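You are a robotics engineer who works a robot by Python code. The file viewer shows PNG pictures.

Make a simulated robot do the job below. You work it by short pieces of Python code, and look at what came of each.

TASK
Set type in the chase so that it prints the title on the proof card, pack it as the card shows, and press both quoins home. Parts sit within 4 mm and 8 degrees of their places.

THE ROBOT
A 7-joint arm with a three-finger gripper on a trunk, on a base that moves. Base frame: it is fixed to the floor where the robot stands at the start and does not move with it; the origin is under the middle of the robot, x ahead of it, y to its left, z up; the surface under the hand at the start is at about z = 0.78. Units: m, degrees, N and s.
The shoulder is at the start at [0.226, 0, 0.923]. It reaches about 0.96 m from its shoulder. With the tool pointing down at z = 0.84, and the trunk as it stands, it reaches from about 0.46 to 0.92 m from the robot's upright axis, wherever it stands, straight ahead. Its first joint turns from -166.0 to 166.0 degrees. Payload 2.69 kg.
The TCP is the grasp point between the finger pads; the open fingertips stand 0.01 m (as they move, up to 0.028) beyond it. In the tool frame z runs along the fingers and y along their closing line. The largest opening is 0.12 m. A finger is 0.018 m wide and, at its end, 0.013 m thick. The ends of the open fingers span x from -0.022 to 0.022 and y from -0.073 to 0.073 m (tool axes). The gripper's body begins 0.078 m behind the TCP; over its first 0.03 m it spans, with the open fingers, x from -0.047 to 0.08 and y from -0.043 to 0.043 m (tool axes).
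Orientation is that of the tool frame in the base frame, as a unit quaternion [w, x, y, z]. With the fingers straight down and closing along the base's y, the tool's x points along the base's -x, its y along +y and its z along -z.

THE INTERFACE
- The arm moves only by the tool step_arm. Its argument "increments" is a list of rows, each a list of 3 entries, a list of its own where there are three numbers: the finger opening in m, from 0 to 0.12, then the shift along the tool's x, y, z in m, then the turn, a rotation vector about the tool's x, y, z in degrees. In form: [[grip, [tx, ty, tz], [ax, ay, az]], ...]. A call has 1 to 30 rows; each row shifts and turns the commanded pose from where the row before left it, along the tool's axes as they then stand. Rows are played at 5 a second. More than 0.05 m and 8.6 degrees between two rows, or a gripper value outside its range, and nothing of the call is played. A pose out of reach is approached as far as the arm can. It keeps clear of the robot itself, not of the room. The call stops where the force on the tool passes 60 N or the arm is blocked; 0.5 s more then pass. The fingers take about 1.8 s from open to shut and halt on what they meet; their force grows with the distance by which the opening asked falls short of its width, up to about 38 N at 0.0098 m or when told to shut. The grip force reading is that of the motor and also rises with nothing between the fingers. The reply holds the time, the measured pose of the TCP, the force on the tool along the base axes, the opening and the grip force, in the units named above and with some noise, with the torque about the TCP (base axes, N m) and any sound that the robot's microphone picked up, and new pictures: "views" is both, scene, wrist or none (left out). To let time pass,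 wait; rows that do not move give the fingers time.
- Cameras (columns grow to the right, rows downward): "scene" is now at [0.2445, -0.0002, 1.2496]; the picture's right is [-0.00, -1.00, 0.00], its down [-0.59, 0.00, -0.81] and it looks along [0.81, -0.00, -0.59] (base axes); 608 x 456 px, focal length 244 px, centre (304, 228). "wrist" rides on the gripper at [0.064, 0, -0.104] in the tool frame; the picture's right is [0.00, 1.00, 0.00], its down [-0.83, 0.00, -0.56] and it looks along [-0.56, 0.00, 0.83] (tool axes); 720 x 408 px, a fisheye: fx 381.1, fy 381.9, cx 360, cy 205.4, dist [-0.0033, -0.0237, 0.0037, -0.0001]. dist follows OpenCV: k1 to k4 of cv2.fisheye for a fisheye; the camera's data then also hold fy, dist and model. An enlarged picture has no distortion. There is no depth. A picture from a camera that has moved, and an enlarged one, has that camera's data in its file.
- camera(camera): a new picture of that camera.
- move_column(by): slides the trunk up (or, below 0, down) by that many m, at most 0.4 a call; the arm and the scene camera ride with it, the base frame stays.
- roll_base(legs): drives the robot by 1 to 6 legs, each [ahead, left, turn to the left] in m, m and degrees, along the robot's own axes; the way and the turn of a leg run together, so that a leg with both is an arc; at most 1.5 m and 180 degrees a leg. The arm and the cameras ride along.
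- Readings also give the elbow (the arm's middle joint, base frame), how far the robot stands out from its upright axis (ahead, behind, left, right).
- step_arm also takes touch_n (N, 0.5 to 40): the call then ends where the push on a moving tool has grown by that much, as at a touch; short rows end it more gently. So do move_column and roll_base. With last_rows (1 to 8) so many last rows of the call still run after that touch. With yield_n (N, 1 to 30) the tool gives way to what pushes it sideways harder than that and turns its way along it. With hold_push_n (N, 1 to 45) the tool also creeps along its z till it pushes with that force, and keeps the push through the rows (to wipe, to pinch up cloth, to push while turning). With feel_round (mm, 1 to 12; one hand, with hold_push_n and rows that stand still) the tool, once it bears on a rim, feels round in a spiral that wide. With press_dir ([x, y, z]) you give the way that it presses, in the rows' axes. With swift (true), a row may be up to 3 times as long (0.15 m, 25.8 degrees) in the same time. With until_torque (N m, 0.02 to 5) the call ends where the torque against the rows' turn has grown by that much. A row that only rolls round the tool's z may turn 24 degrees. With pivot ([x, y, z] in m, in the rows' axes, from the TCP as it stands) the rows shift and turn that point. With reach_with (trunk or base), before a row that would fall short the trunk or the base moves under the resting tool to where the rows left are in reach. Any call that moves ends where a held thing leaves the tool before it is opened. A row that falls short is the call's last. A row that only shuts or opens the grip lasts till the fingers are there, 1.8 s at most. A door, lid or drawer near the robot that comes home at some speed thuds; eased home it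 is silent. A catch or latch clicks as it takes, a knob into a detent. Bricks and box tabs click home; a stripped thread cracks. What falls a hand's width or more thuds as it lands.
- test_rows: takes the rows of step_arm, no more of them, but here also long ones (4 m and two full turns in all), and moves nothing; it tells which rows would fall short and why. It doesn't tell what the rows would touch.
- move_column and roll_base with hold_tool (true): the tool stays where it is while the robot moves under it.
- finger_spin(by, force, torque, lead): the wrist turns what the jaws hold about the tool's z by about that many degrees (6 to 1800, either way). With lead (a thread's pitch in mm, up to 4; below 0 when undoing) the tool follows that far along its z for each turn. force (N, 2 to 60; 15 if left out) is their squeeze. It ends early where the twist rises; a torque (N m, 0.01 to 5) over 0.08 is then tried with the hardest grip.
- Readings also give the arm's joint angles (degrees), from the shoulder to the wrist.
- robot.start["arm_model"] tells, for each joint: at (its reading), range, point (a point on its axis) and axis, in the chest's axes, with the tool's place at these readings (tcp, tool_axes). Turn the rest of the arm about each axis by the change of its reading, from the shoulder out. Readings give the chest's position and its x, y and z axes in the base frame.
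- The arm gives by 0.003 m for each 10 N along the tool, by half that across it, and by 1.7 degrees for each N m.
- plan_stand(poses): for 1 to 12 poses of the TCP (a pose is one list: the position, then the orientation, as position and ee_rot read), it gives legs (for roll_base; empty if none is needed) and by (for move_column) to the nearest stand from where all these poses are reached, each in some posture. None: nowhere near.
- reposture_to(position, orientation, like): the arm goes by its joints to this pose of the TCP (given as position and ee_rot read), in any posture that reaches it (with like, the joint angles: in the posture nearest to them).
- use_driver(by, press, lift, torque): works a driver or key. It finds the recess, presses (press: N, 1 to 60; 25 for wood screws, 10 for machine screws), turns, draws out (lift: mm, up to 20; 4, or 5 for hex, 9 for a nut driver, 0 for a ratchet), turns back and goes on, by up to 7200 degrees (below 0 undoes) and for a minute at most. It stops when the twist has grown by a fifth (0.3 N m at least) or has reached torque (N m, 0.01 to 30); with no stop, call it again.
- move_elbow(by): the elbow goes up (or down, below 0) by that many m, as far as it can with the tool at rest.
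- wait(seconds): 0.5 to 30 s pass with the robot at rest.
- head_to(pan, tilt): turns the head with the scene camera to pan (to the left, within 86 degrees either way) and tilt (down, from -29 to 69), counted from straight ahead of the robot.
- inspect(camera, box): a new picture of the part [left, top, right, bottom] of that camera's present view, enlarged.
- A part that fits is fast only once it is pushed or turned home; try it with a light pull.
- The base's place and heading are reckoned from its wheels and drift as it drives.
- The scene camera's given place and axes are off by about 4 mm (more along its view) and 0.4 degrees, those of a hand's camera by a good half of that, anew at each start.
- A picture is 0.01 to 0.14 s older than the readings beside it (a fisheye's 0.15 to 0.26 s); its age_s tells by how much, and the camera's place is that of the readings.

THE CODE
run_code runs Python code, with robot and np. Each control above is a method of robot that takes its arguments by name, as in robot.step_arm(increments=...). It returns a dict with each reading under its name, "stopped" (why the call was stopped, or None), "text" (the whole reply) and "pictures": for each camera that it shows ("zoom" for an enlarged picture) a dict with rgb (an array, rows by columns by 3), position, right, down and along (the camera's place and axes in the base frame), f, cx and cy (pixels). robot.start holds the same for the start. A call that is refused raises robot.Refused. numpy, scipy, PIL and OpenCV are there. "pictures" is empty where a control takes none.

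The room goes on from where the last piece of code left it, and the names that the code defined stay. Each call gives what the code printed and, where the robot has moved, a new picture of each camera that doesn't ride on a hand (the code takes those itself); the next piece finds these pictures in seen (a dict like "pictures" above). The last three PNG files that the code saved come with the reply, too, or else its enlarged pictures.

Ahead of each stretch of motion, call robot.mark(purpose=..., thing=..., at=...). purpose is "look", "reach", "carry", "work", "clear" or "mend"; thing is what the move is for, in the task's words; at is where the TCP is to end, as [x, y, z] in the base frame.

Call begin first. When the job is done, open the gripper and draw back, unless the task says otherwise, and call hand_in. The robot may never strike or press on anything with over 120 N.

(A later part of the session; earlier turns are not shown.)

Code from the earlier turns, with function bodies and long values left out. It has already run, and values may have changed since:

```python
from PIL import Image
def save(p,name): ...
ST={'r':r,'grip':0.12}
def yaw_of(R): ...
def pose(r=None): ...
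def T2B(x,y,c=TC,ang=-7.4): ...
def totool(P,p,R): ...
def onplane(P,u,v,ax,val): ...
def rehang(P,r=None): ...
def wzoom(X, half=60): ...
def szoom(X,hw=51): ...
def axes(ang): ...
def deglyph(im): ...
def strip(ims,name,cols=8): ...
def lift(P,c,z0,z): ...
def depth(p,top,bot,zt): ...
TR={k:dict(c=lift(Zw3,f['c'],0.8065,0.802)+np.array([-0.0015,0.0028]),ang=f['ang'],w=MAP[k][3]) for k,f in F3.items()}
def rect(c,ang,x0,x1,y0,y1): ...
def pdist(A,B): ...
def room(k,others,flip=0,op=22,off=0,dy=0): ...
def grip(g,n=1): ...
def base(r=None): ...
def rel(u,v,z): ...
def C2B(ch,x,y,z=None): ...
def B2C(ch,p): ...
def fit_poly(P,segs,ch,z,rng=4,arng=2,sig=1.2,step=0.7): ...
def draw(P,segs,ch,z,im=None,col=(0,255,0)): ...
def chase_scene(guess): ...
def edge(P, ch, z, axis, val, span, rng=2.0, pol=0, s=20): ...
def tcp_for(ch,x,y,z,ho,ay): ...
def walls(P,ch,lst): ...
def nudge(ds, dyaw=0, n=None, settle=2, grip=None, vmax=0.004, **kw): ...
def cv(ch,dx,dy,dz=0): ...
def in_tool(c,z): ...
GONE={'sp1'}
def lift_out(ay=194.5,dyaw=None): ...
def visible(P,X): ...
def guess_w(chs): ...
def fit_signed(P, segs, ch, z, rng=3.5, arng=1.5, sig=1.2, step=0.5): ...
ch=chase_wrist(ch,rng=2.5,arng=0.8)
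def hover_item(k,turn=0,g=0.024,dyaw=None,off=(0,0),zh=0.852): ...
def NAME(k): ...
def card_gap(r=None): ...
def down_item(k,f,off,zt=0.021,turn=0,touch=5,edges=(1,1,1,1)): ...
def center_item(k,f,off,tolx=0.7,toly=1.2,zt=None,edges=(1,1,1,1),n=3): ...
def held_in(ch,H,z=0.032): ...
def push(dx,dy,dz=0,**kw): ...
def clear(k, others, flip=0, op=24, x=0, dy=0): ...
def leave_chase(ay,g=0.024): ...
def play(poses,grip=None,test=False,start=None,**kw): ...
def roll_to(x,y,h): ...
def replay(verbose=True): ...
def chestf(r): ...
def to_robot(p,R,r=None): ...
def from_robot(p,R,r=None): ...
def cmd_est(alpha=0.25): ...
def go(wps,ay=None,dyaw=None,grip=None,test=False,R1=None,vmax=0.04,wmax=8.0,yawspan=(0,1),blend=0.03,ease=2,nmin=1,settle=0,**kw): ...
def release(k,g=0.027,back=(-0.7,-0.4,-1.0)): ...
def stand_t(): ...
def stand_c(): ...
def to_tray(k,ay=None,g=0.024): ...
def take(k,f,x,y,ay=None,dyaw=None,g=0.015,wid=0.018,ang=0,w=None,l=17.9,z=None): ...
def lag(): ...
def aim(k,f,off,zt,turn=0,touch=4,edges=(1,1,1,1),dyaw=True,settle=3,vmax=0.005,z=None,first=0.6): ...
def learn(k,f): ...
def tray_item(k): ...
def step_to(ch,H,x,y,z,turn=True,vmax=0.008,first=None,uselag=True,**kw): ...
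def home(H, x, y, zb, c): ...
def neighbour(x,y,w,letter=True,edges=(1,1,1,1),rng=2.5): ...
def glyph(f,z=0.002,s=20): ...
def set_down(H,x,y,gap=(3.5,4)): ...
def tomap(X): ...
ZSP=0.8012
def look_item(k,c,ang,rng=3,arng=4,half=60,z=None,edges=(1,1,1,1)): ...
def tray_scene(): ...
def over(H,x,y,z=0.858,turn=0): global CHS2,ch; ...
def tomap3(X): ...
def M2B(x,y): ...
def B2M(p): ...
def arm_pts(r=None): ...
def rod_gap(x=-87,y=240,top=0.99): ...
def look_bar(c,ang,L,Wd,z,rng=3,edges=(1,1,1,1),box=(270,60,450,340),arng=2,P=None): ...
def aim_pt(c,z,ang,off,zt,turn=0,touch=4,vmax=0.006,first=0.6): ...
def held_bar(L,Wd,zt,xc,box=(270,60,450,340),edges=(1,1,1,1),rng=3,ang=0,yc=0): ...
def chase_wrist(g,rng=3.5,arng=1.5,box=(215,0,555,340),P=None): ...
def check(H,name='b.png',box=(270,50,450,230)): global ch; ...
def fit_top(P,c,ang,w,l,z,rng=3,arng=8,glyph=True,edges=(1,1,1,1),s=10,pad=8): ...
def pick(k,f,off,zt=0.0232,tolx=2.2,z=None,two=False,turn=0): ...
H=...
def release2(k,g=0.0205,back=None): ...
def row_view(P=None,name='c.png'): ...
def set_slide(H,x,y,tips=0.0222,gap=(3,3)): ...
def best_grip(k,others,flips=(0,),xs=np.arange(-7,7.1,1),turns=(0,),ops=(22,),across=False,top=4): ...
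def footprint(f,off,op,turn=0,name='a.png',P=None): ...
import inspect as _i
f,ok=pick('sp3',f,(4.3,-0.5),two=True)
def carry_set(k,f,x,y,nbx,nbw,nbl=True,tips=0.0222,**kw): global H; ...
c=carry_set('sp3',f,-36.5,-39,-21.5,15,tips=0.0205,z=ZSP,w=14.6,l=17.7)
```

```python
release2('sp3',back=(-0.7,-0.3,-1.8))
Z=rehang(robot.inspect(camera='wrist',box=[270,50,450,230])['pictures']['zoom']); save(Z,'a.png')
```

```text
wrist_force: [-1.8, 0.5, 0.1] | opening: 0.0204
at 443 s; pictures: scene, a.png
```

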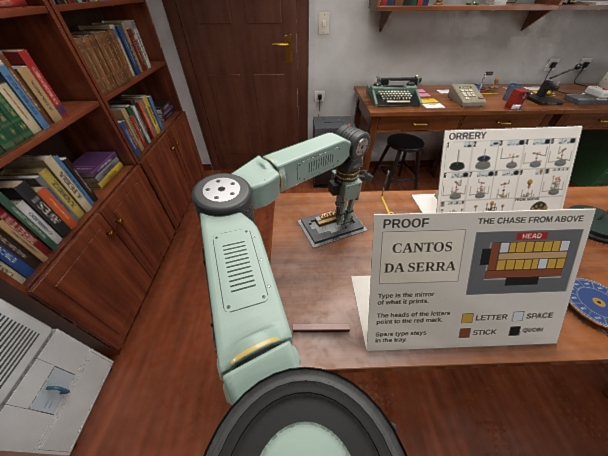

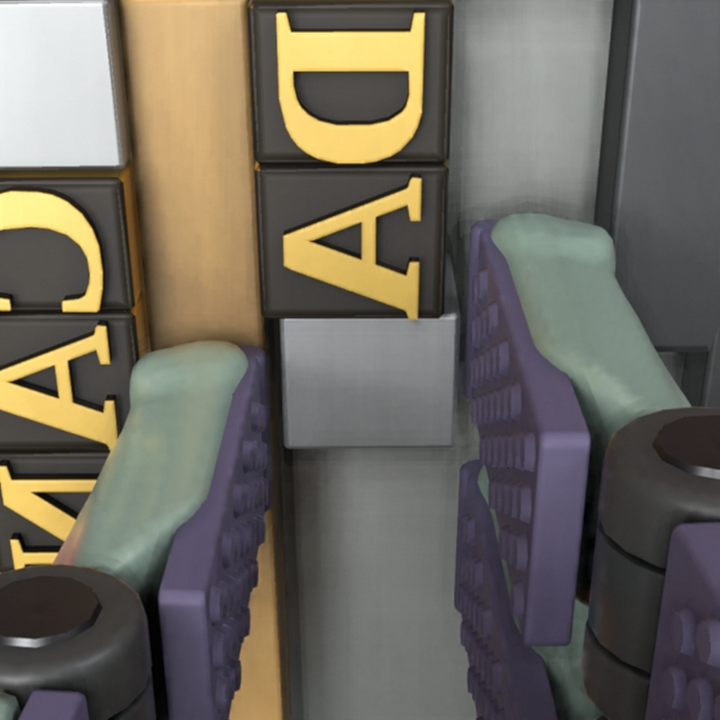

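```python
P=to_tray('S2',g=0.0205)
others=[k for k in TR if k not in GONE]
for x in (-3,0,3,4): print(x,clear('S2',others,op=23.5,x=x))
f=hover_item('S2',off=(3.5,0),g=0.0235,zh=0.843); learn('S2',f); Image.fromarray(glyph(f)).save('b.png')
```

```text
stopped: None | position: [0.7904, -0.0878, 1.1152] | joint angles: [-31.2, 112.8, 62.7, 89.5, 65.1, 115.2, 131.6]
stopped: None | robot x, y, heading: [0.0014, -0.568, -11.9]
tray match 0.66 shift [-87.2048 -16.9514] turn -5.25
-3 [(8.2, 'thumb', 'U'), (23.5, 'B', 'U')]
0 [(5.2, 'thumb', 'U'), (22.3, 'B', 'U')]
3 [(2.2, 'thumb', 'U'), (21.0, 'B', 'U')]
4 [(1.2, 'thumb', 'U'), (20.6, 'B', 'U')]
stopped: None | position: [0.4333, -0.8251, 0.8425] | wrist_force: [0.1, -0.3, 0.5] | opening: 0.0237 | joint angles: [-39.2, 101.1, 84.3, 141.9, 78.9, 84.9, 100.2]
S2 in tool [ 4.23  0.33 39.  ] yaw off -0.69 size 10.88 17.82 score 18.5
map error [-0.  -0.1]
glyph centre (right, head) -2.97 -1.43 size [19.1 14.1] unlike its half turn 1.949
width of upper, lower half 5.4 14.05
at 457 s; pictures: scene, c.png, a.png, b.png
```

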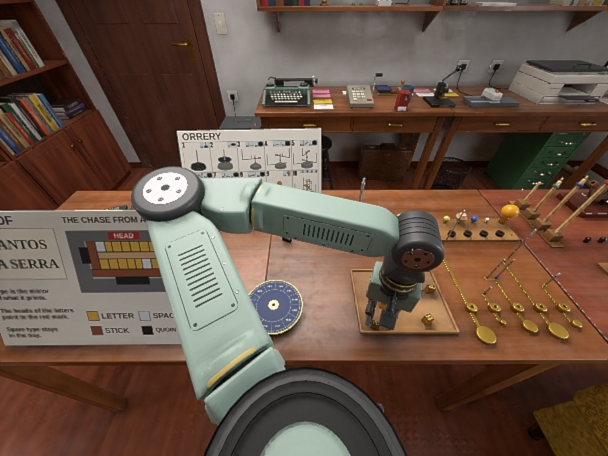

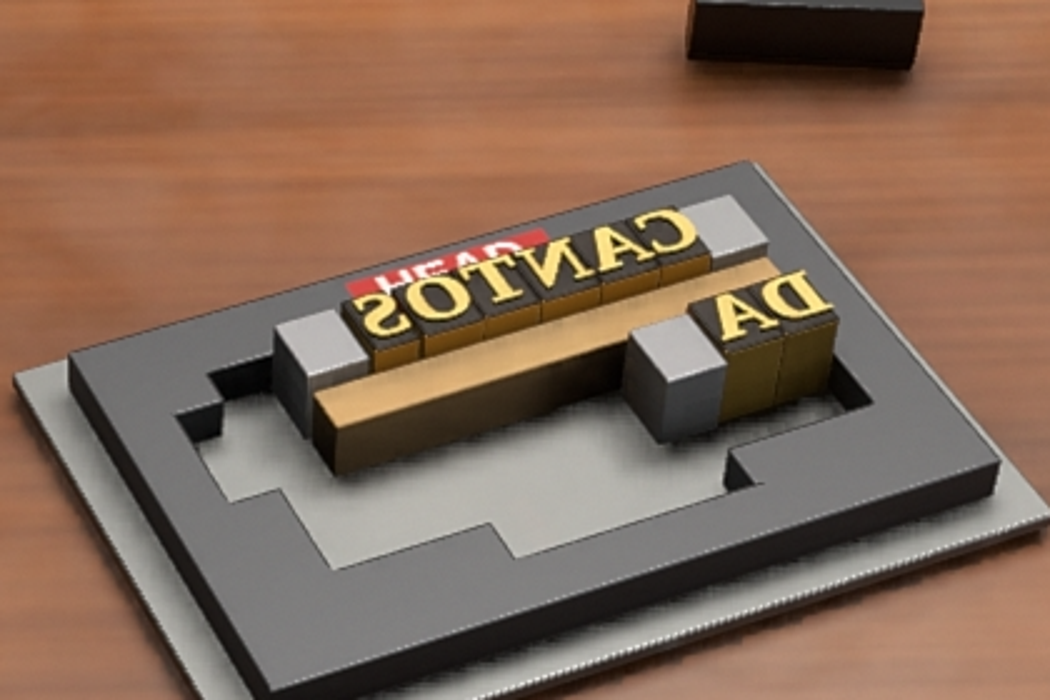

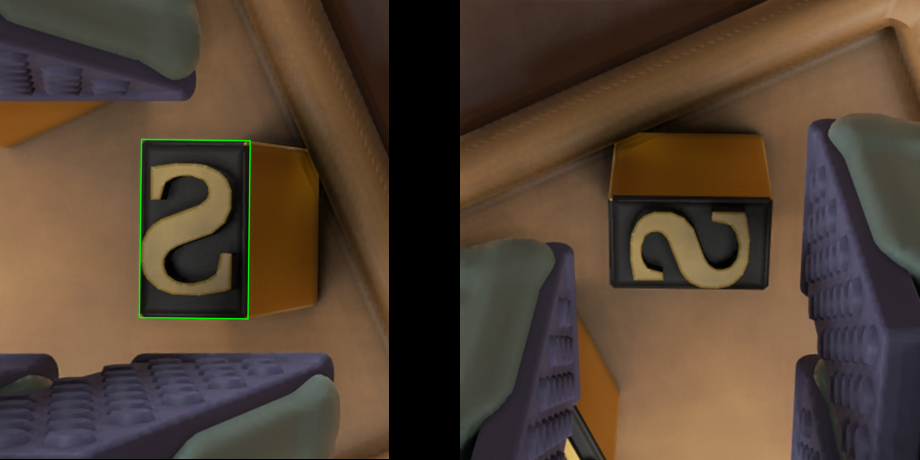

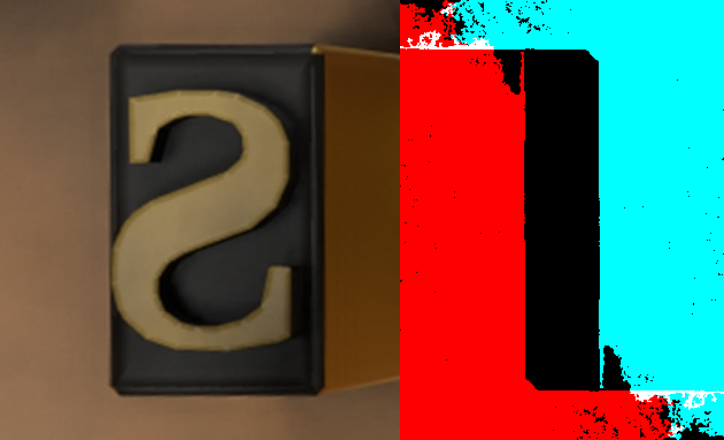

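```python
footprint(f,(3.5,0),23.5,name='a.png')
```

```text
at 457 s; pictures: a.png
```

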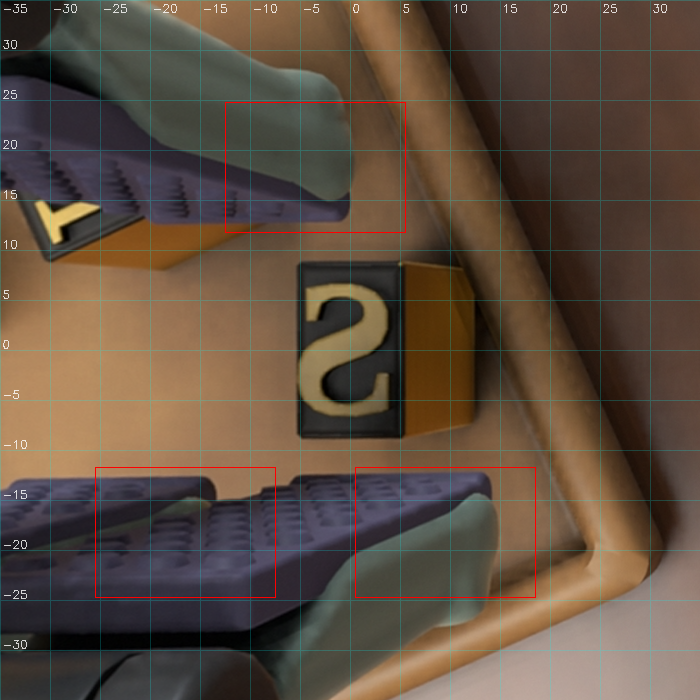

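```python
f,ok=pick('S2',f,(3.0,0),tolx=1.6); print(ok)
```

```text
asked [ 1.2  0.3 15.8] lag [ 0.3 -0.8 -0.4] None [-0.6, -0.4, -0.5]
S2 in tool [ 1.97 -1.18 23.29] yaw off -0.11 size 10.9 17.9 score 18.4
True
at 459 s; pictures: scene, a.png
```

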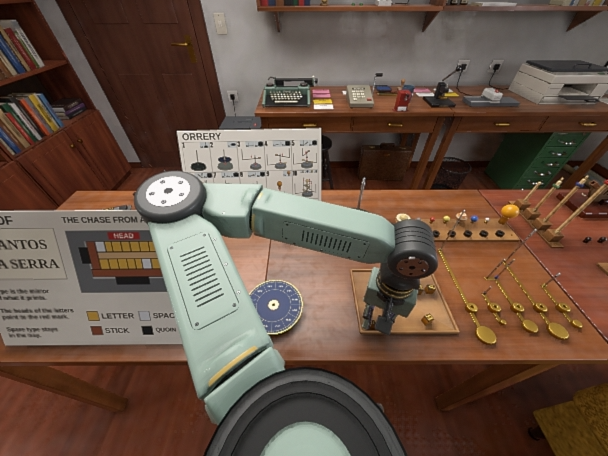

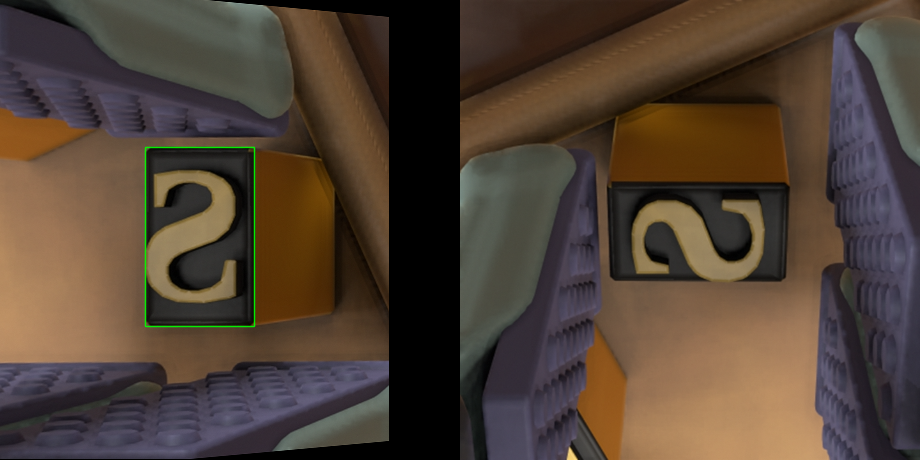

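```python
c=carry_set('S2',f,-49.5,-39,-36.5,15,nbl=False,tips=0.021); print(c)
```

```text
wrist_force: [-0.9, -0.7, -0.4] | opening: 0.0181 | grasp_force: 11.2
stopped: None | position: [0.6206, -0.8415, 1.1162] | opening: 0.0181 | grasp_force: 11.0 | joint angles: [-36.3, 120.8, 69.6, 90.1, 57.6, 107.3, 4.0]
held S2 at [2.11 0.01] turned 0.57 size 10.89 18.04 score 17.2 zt 23.3
stopped: None | opening: 0.0181 | robot x, y, heading: [0.1664, 0.1997, -12.7]
scene chase [ 0.9921 -0.1325] 9.02 4.41
stopped: None | position: [0.9397, -0.0811, 0.8555] | wrist_force: [-0.3, 0.3, -0.9] | joint angles: [-29.5, 99.4, 92.2, 79.0, 80.5, 89.5, 18.7]
chase [ 0.9897 -0.1293] 9.16 moved [-0.15 -0.31 -0.12] dz 0.4 score 4.03 62
held centre in the chase [-53.34 -41.59] turned 0.09 tilt [ 0.17 -0.15] z 0.8555
neighbour at [-37.15 -40.45] turned 0.0 size 14.0 17.3
lag [-0.4 -0.1  0.4] stopped None | force right, head, up [-0.9 -1.2 -0.1]
chase [ 0.9897 -0.1293] 9.15 moved [-0.45  0.16 -0.17] dz 0.4 score 3.82 62
held centre in the chase [-53.2  -43.45] turned 0.09 tilt [ 0.17 -0.15] z 0.8347
   bottom over bed 5.8 tips over bed 21.7
force right, head, up [-0.6 -1.1 -0.4]
chase [ 0.9898 -0.1298] 9.18 moved [ 0.99 -0.13  0.16] dz -0.4 score 4.08 68
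held centre in the chase [-50.39 -39.09] turned 0.07 tilt [ 0.09 -0.07] z 0.8332
   bottom over bed 5.1 tips over bed 21.0
[-50.3873 -39.0854]
at 477 s; pictures: scene, b.png, c.png, a.png
```

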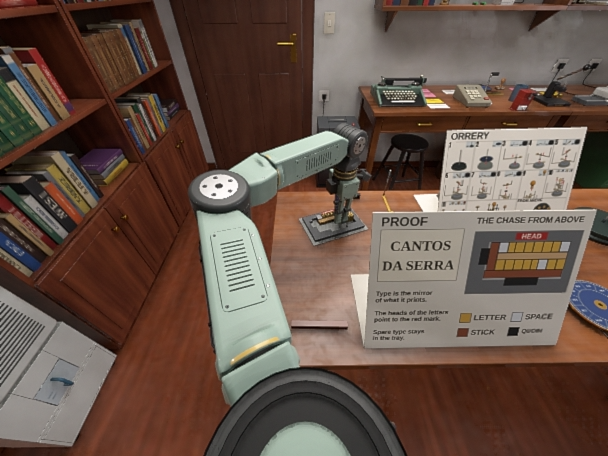

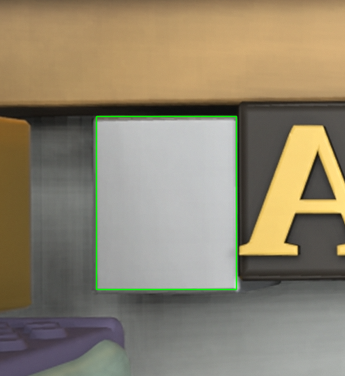

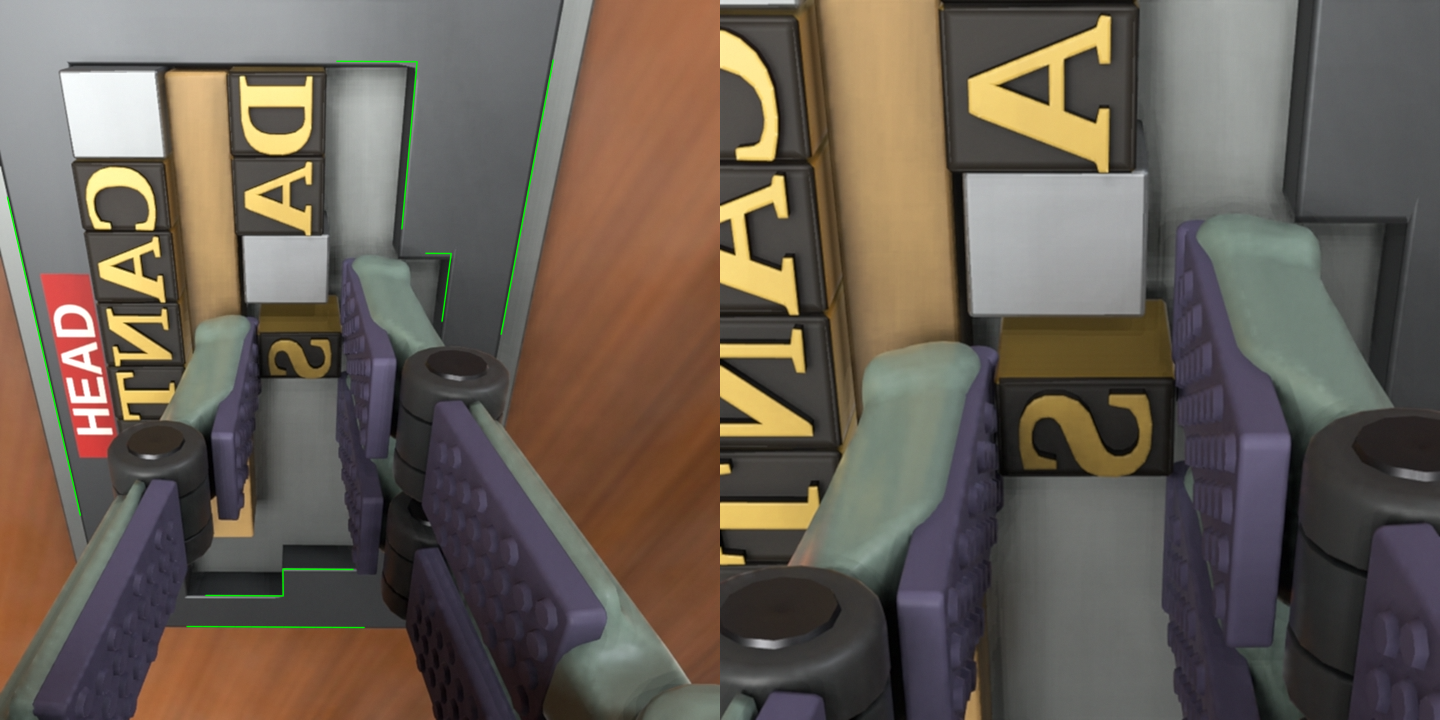

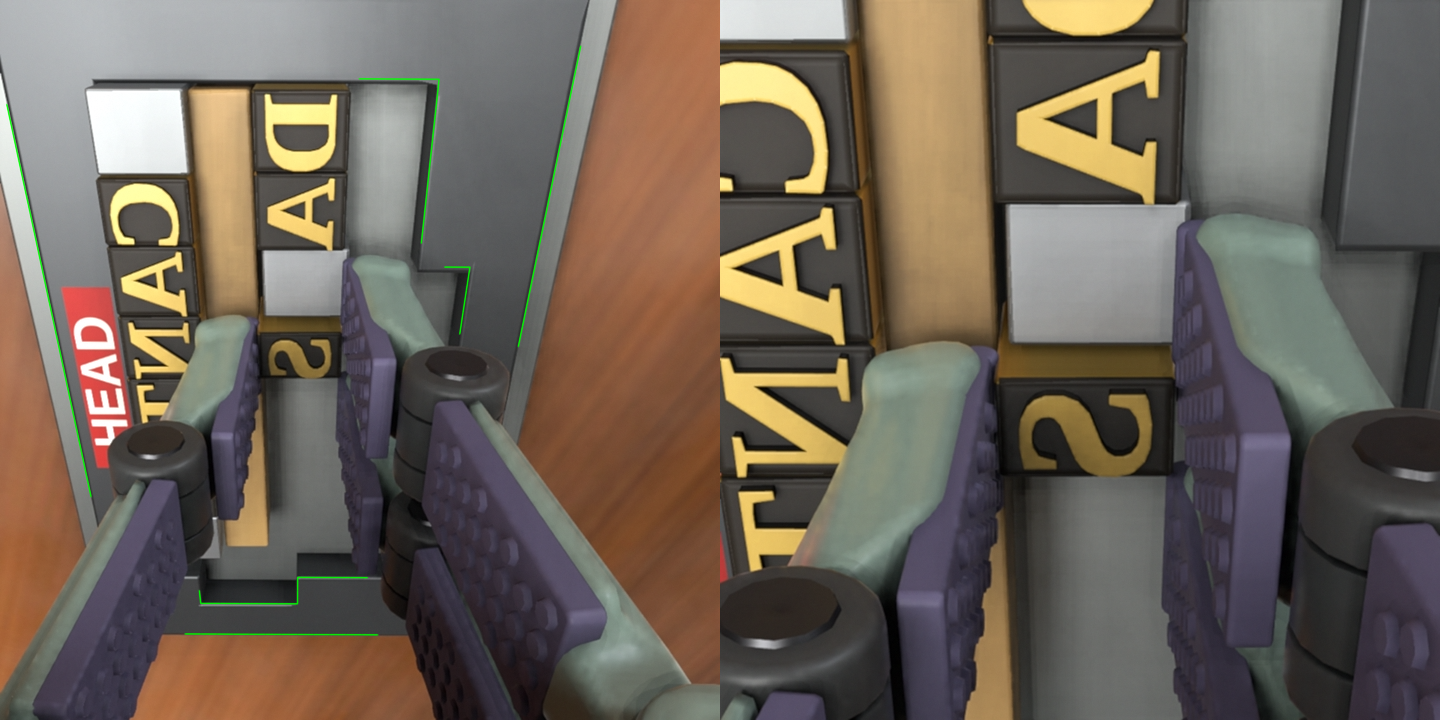

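```python
release2('S2',back=(0.0,-0.1,-1.0))
Z=rehang(robot.inspect(camera='wrist',box=[270,50,450,230])['pictures']['zoom']); save(Z,'a.png')
others=[k for k in TR if k not in GONE]; print(others)
for op in (22,23):
  for x in (3,5,7): print(op,x,clear('E',others,op=op,x=x))
best_grip('E',others,ops=(22,))
```

```text
wrist_force: [-2.1, 0.7, 3.4] | opening: 0.0203
['B', 'R1', 'A2', 'M', 'H', 'G', 'F', 'P', 'E', 'U', 'R2']
22 3 [(-1.9, 'thumb', 'P'), (2.0, 'A', 'G')]
22 5 [(-0.2, 'thumb', 'P'), (3.8, 'A', 'G')]
22 7 [(1.8, 'thumb', 'P'), (5.6, 'A', 'G')]
23 3 [(-2.2, 'thumb', 'P'), (1.8, 'A', 'G')]
23 5 [(-0.2, 'thumb', 'P'), (3.6, 'A', 'G')]
23 7 [(1.8, 'thumb', 'P'), (5.4, 'A', 'G')]
   E 1.8 {'flip': 0, 'turn': 0, 'op': 22, 'x': 7.0, 'dy': 0.0} [(1.8, 'thumb', 'P'), (5.6, 'A', 'G')]
   E 1.5 {'flip': 0, 'turn': 0, 'op': 22, 'x': 7.0, 'dy': -0.5} [(1.8, 'thumb', 'P'), (5.4, 'A', 'G')]
   E 1.5 {'flip': 0, 'turn': 0, 'op': 22, 'x': 7.0, 'dy': 0.5} [(1.8, 'thumb', 'P'), (5.8, 'A', 'G')]
   E 1.0 {'flip': 0, 'turn': 0, 'op': 22, 'x': 7.0, 'dy': -1.0} [(1.8, 'thumb', 'P'), (5.2, 'A', 'G')]
at 478 s; pictures: scene, a.png
```

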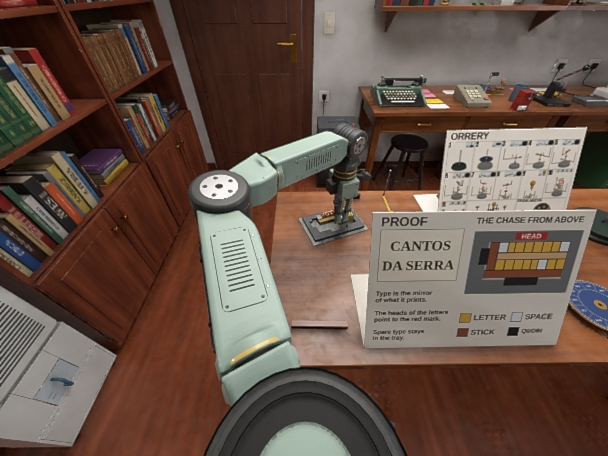

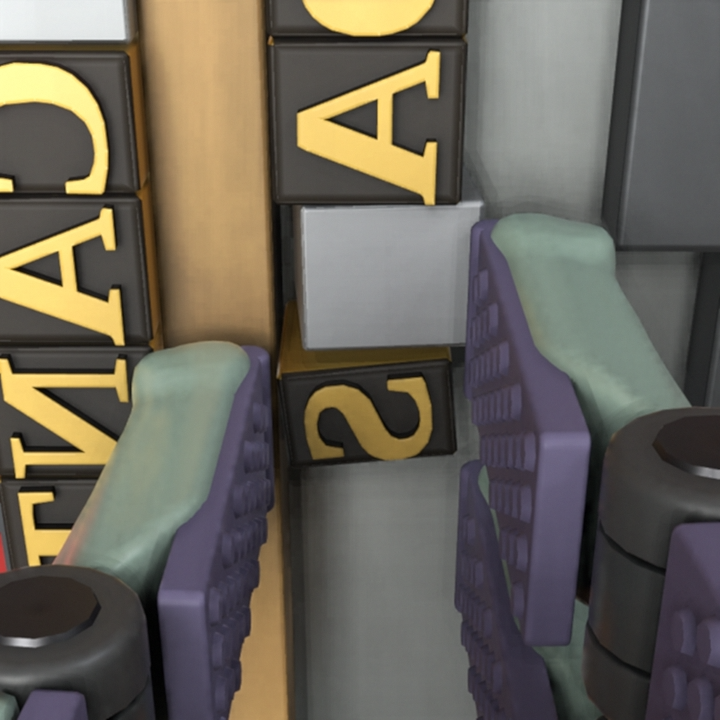

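```python
a=tray_item('E')[1]; print(a, ST['r']['joint angles'], yaw_of(pose()[1]))
P=to_tray('E',g=0.0205)
```

```text
109.29914591014561 [-28.8, 97.7, 93.6, 78.2, 81.7, 87.9, 19.0] -170.667950628387
stopped: None | position: [0.7805, -0.0832, 1.1161] | joint angles: [-36.3, 121.9, 70.4, 90.0, 56.6, 106.6, -96.4]
stopped: None | robot x, y, heading: [-0.004, -0.5779, -12.6]
tray match 0.65 shift [-96.4557 -14.7901] turn -5.75
at 488 s; pictures: scene, c.png, b.png
```

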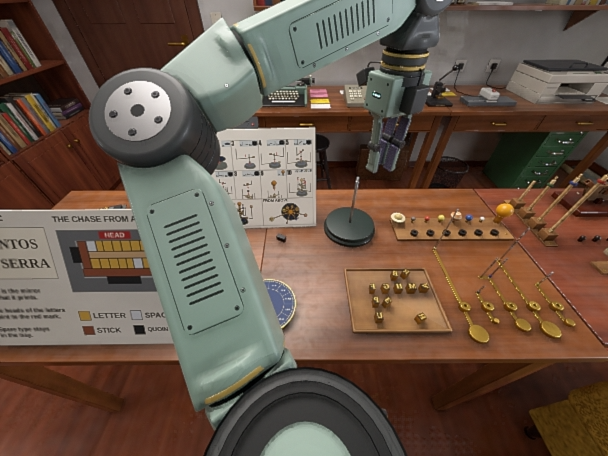

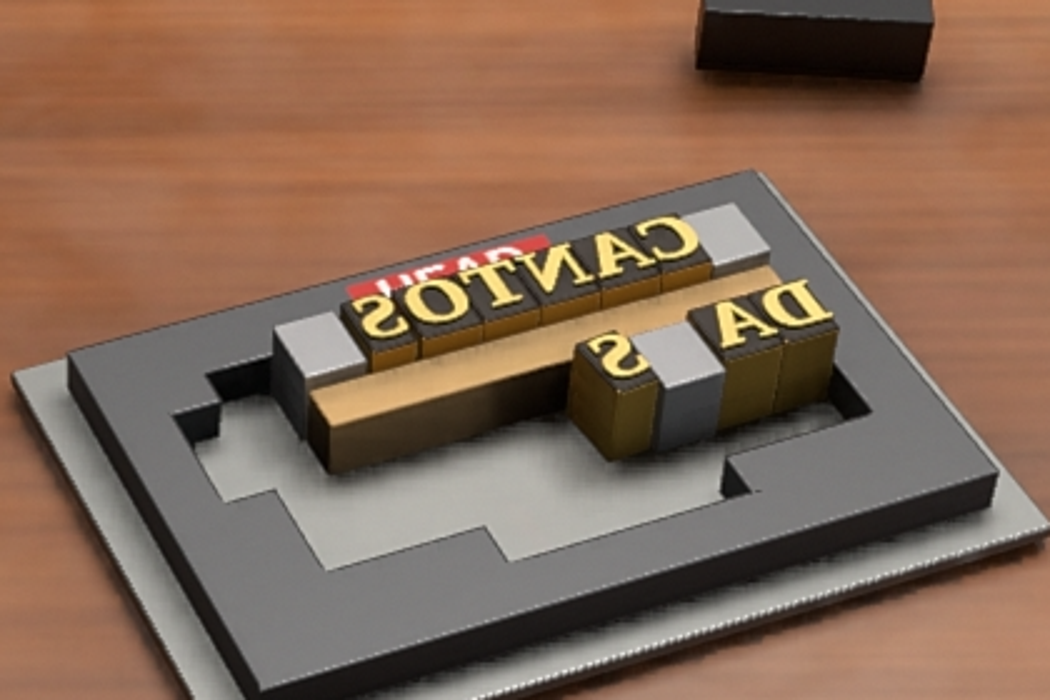

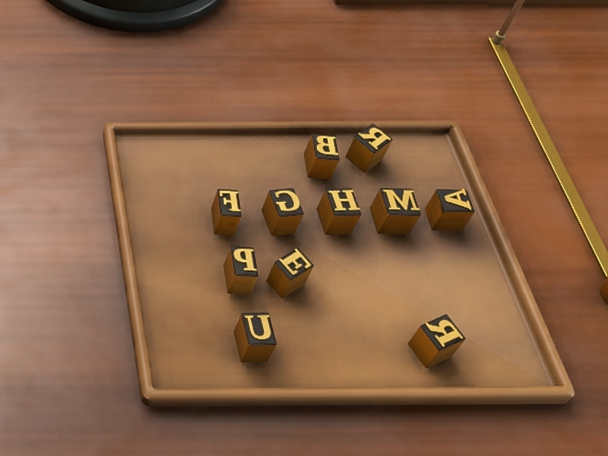

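```python
f=hover_item('E',off=(7.5,0),g=0.0225,zh=0.843); learn('E',f); footprint(f,(7.5,0),22.5,name='b.png')
```

```text
stopped: None | position: [0.4549, -0.8866, 0.8424] | wrist_force: [0.2, -0.4, 0.0] | opening: 0.0223 | joint angles: [-32.0, 103.6, 87.5, 131.1, 77.6, 83.0, -130.1]
E in tool [ 7.68  0.67 38.86] yaw off -0.76 size 12.8 17.82 score 15.8
map error [-0.3  0.9]
at 491 s; pictures: scene, a.png, b.png
```

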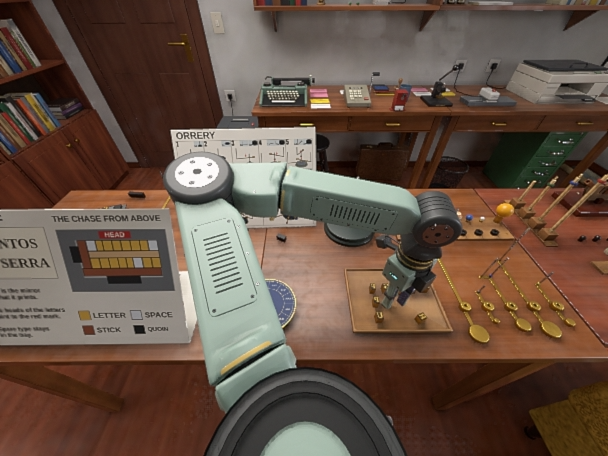

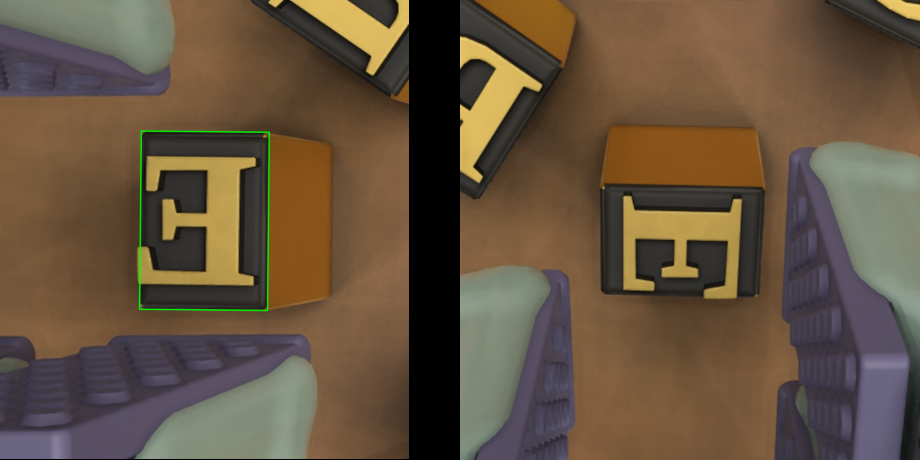

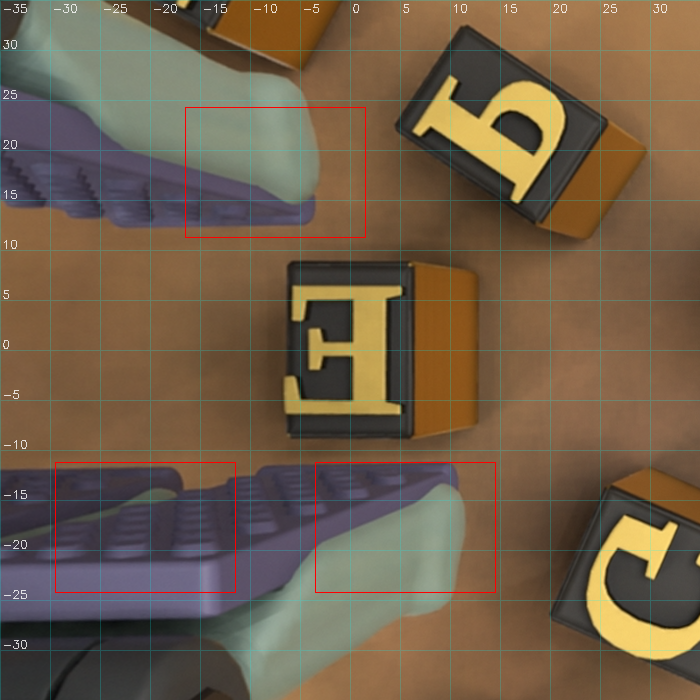

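```python
f,ok=pick('E',f,(7.0,0),tolx=1.4,two=True); print(ok)
```

```text
asked [0.7 0.7 7.4] lag [ 0.8 -0.1 -0.5] None [-0.5, 0.0, 0.4]
E in tool [ 5.22 -0.1  31.6 ] yaw off -0.07 size 12.8 17.8 score 16.7
asked [-1.8 -0.1  8.4] lag [-0.1 -0.8  0.1] None [0.4, 0.4, 0.3]
E in tool [ 6.91 -0.93 23.51] yaw off -0.07 size 12.9 17.9 score 15.6
True
at 494 s; pictures: scene, a.png
```

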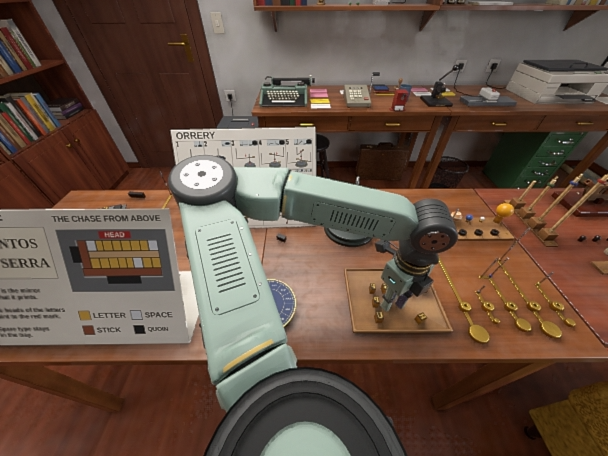

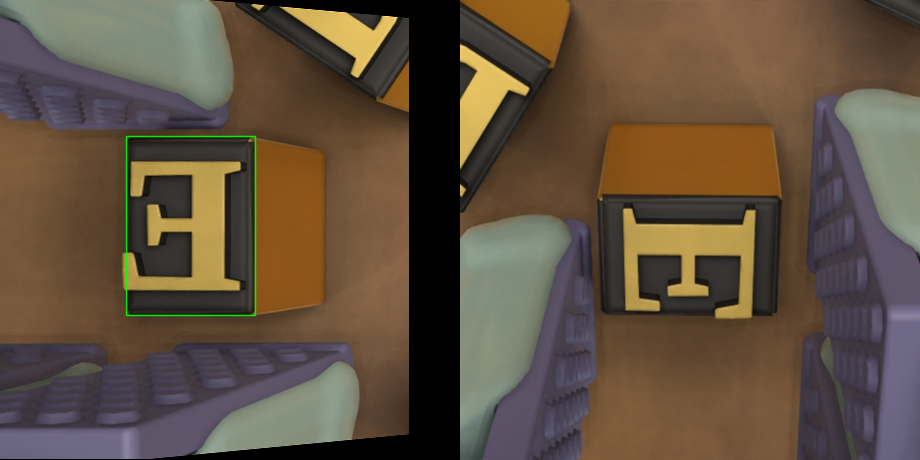

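```python
c=carry_set('E',f,-61.5,-39,-49.5,11,tips=0.0212); print(c)
```

```text
wrist_force: [0.4, -0.2, 0.4] | opening: 0.0179 | grasp_force: 8.0
stopped: None | position: [0.61, -0.8588, 1.1152] | opening: 0.0179 | grasp_force: 8.1 | joint angles: [-32.0, 112.7, 63.1, 89.4, 64.7, 114.7, -0.2]
held E at [ 7.09 -0.03] turned -0.0 size 12.9 18.05 score 15.5 zt 23.5
stopped: None | opening: 0.0179 | robot x, y, heading: [0.1737, 0.252, -13.0]
scene chase [ 0.9887 -0.1421] 8.51 4.29
stopped: None | position: [0.9333, -0.0772, 0.8533] | wrist_force: [0.2, 1.2, -0.2] | joint angles: [-24.3, 95.4, 88.1, 76.3, 84.9, 93.0, 16.1]
chase [ 0.9864 -0.1391] 8.82 moved [-0.68 -0.23 -0.17] dz 0.8 score 4.19 57
held centre in the chase [-62.09 -43.07] turned -0.06 tilt [-0.22 -0.26] z 0.8533
neighbour at [-51.15 -39.27] turned 5.4 size 10.76 18.19
lag [0.1 2.6 2. ] stopped stopped in row 2: the force on the tool changed by as much as was asked; the commanded pose now lies on the row's line, as far along as the tool got | force right, head, up [-0.3 -0.4  1. ]
chase [ 0.9862 -0.14  ] 8.79 moved [ 0.48 -0.13 -0.14] dz 0.4 score 4.19 57
held centre in the chase [-61.91 -42.96] turned -0.04 tilt [-0.22 -0.26] z 0.8512
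   bottom over bed 22.1 tips over bed 38.2
[-61.9079 -42.9641]
at 509 s; pictures: scene, a.png, b.png, c.png
```

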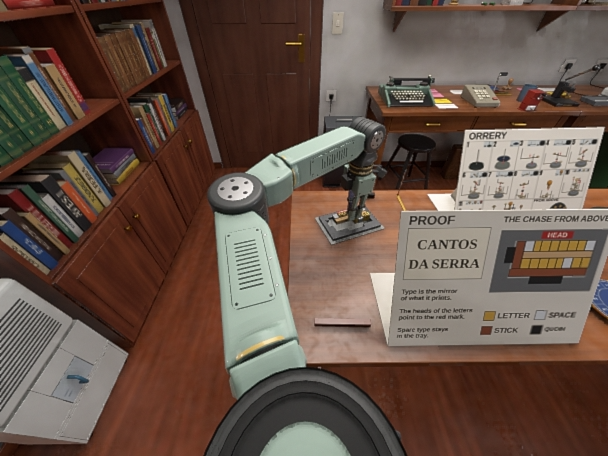

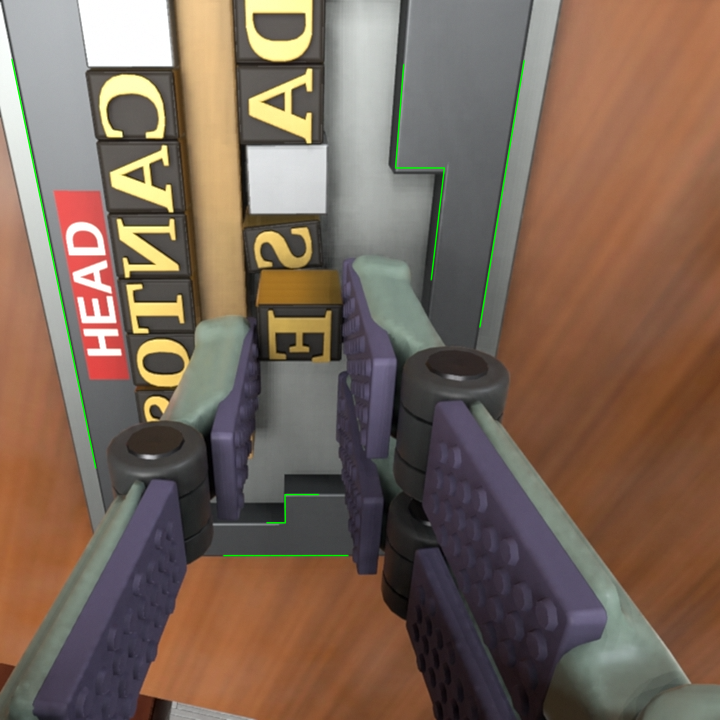

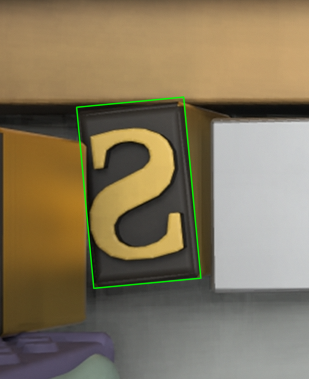

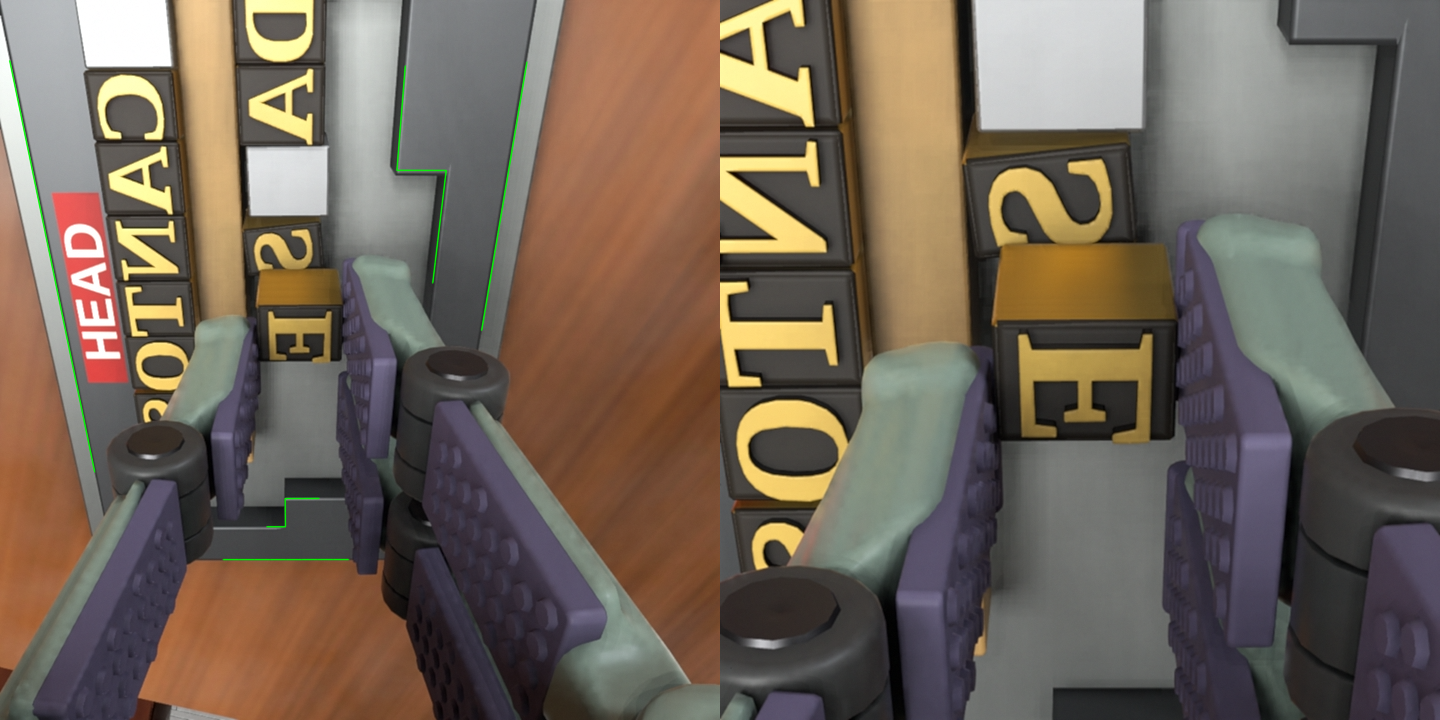

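```python
r=nudge([cv(ch,-2.5,0.3,1.0),cv(ch,-2.6,0.3,-1.0),cv(ch,0,0,-15.5)],vmax=0.006,settle=3,touch_n=3); print(r['stopped'],r['wrist_force']); c,a=check(H,'c.png')
```

```text
None [0.3, 0.4, -0.6]
chase [ 0.9874 -0.1398] 8.85 moved [0.41 1.07 0.19] dz -0.4 score 3.95 59
held centre in the chase [-69.76 -42.24] turned -0.09 tilt [-0.22 -0.26] z 0.8369
   bottom over bed 8.6 tips over bed 24.7
at 511 s; pictures: scene, c.png
```

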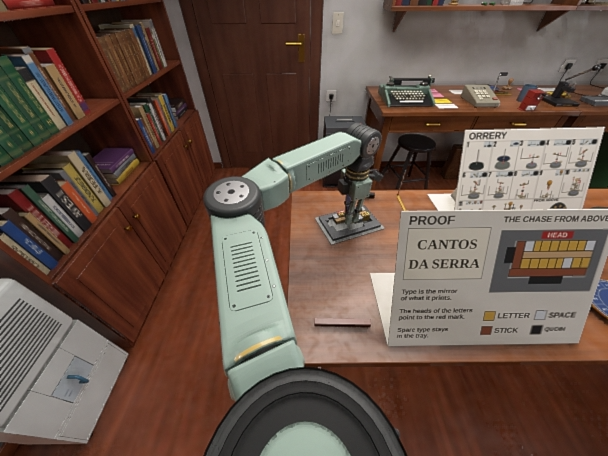

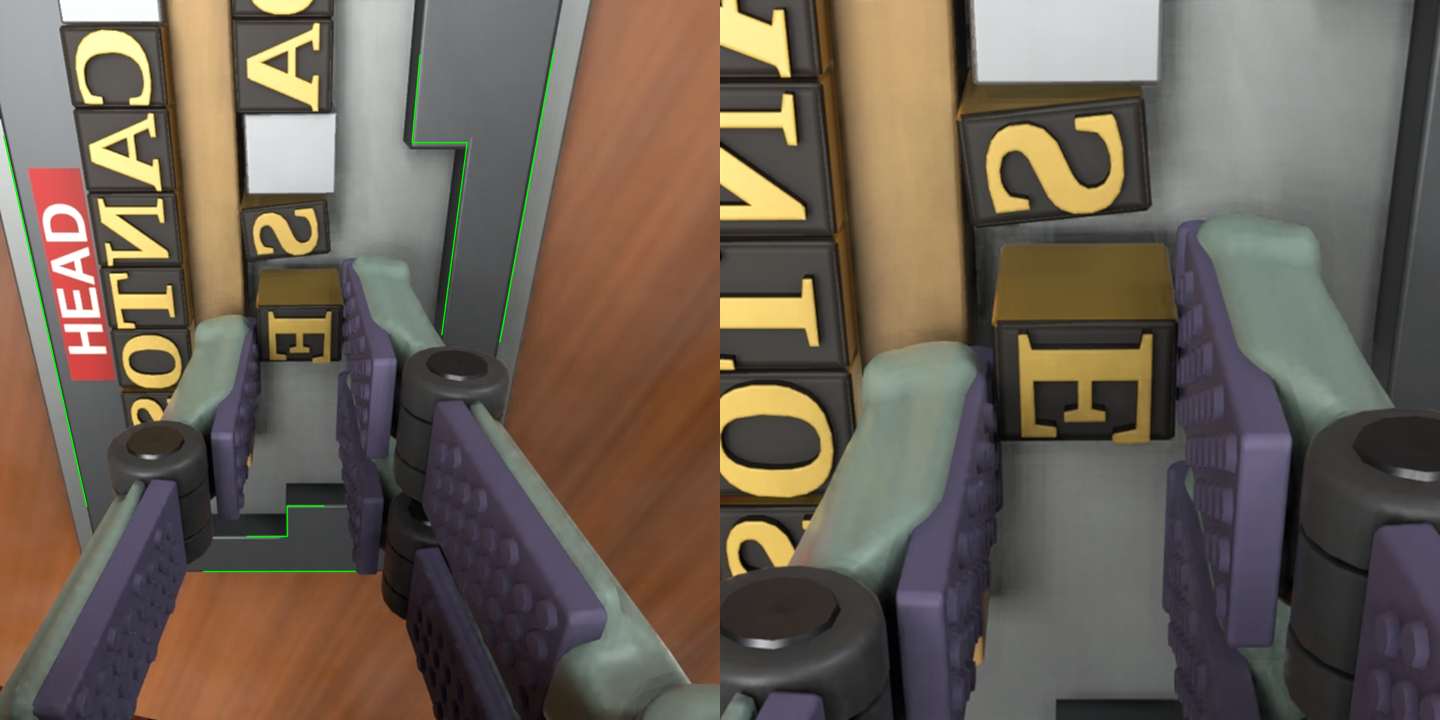

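```python
r=nudge([cv(ch,2.5,1.2,-2.6),cv(ch,4.6,0.5,0),cv(ch,0.6,1.3,0)],vmax=0.0018,settle=3); print(r['stopped'],r['wrist_force']); c,a=check(H,'c.png')
```

```text
None [0.2, 0.6, -0.3]
chase [ 0.9865 -0.1388] 8.82 moved [-0.82 -0.9   0.06] dz -0.4 score 3.98 58
held centre in the chase [-62.55 -39.25] turned -0.06 tilt [-0.22 -0.26] z 0.8329
   bottom over bed 4.6 tips over bed 20.7
at 513 s; pictures: scene, c.png
```

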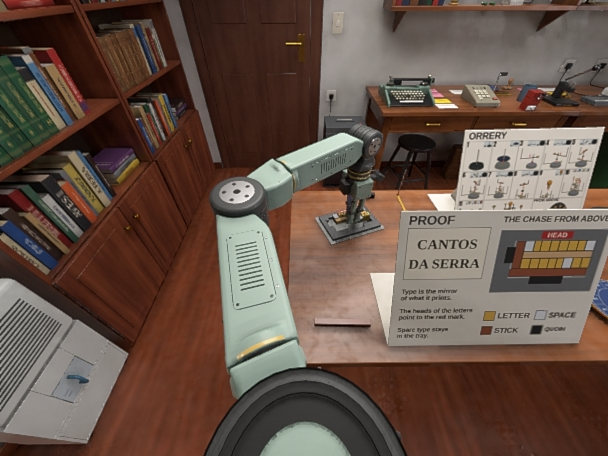

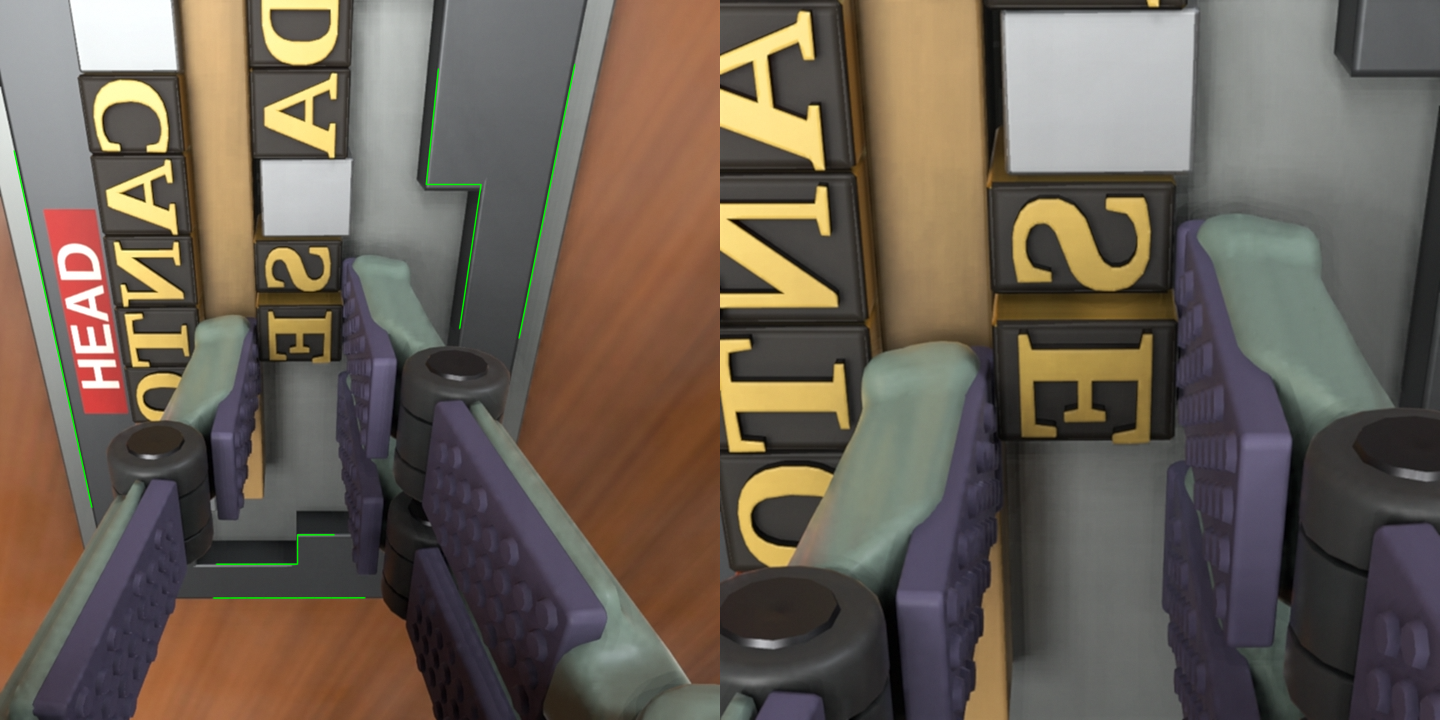

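```python
release2('E',back=None)
Z=rehang(robot.inspect(camera='wrist',box=[270,50,450,230])['pictures']['zoom']); save(Z,'a.png')
```

```text
wrist_force: [0.0, 0.1, -0.5] | opening: 0.0206
at 513 s; pictures: scene, a.png
```

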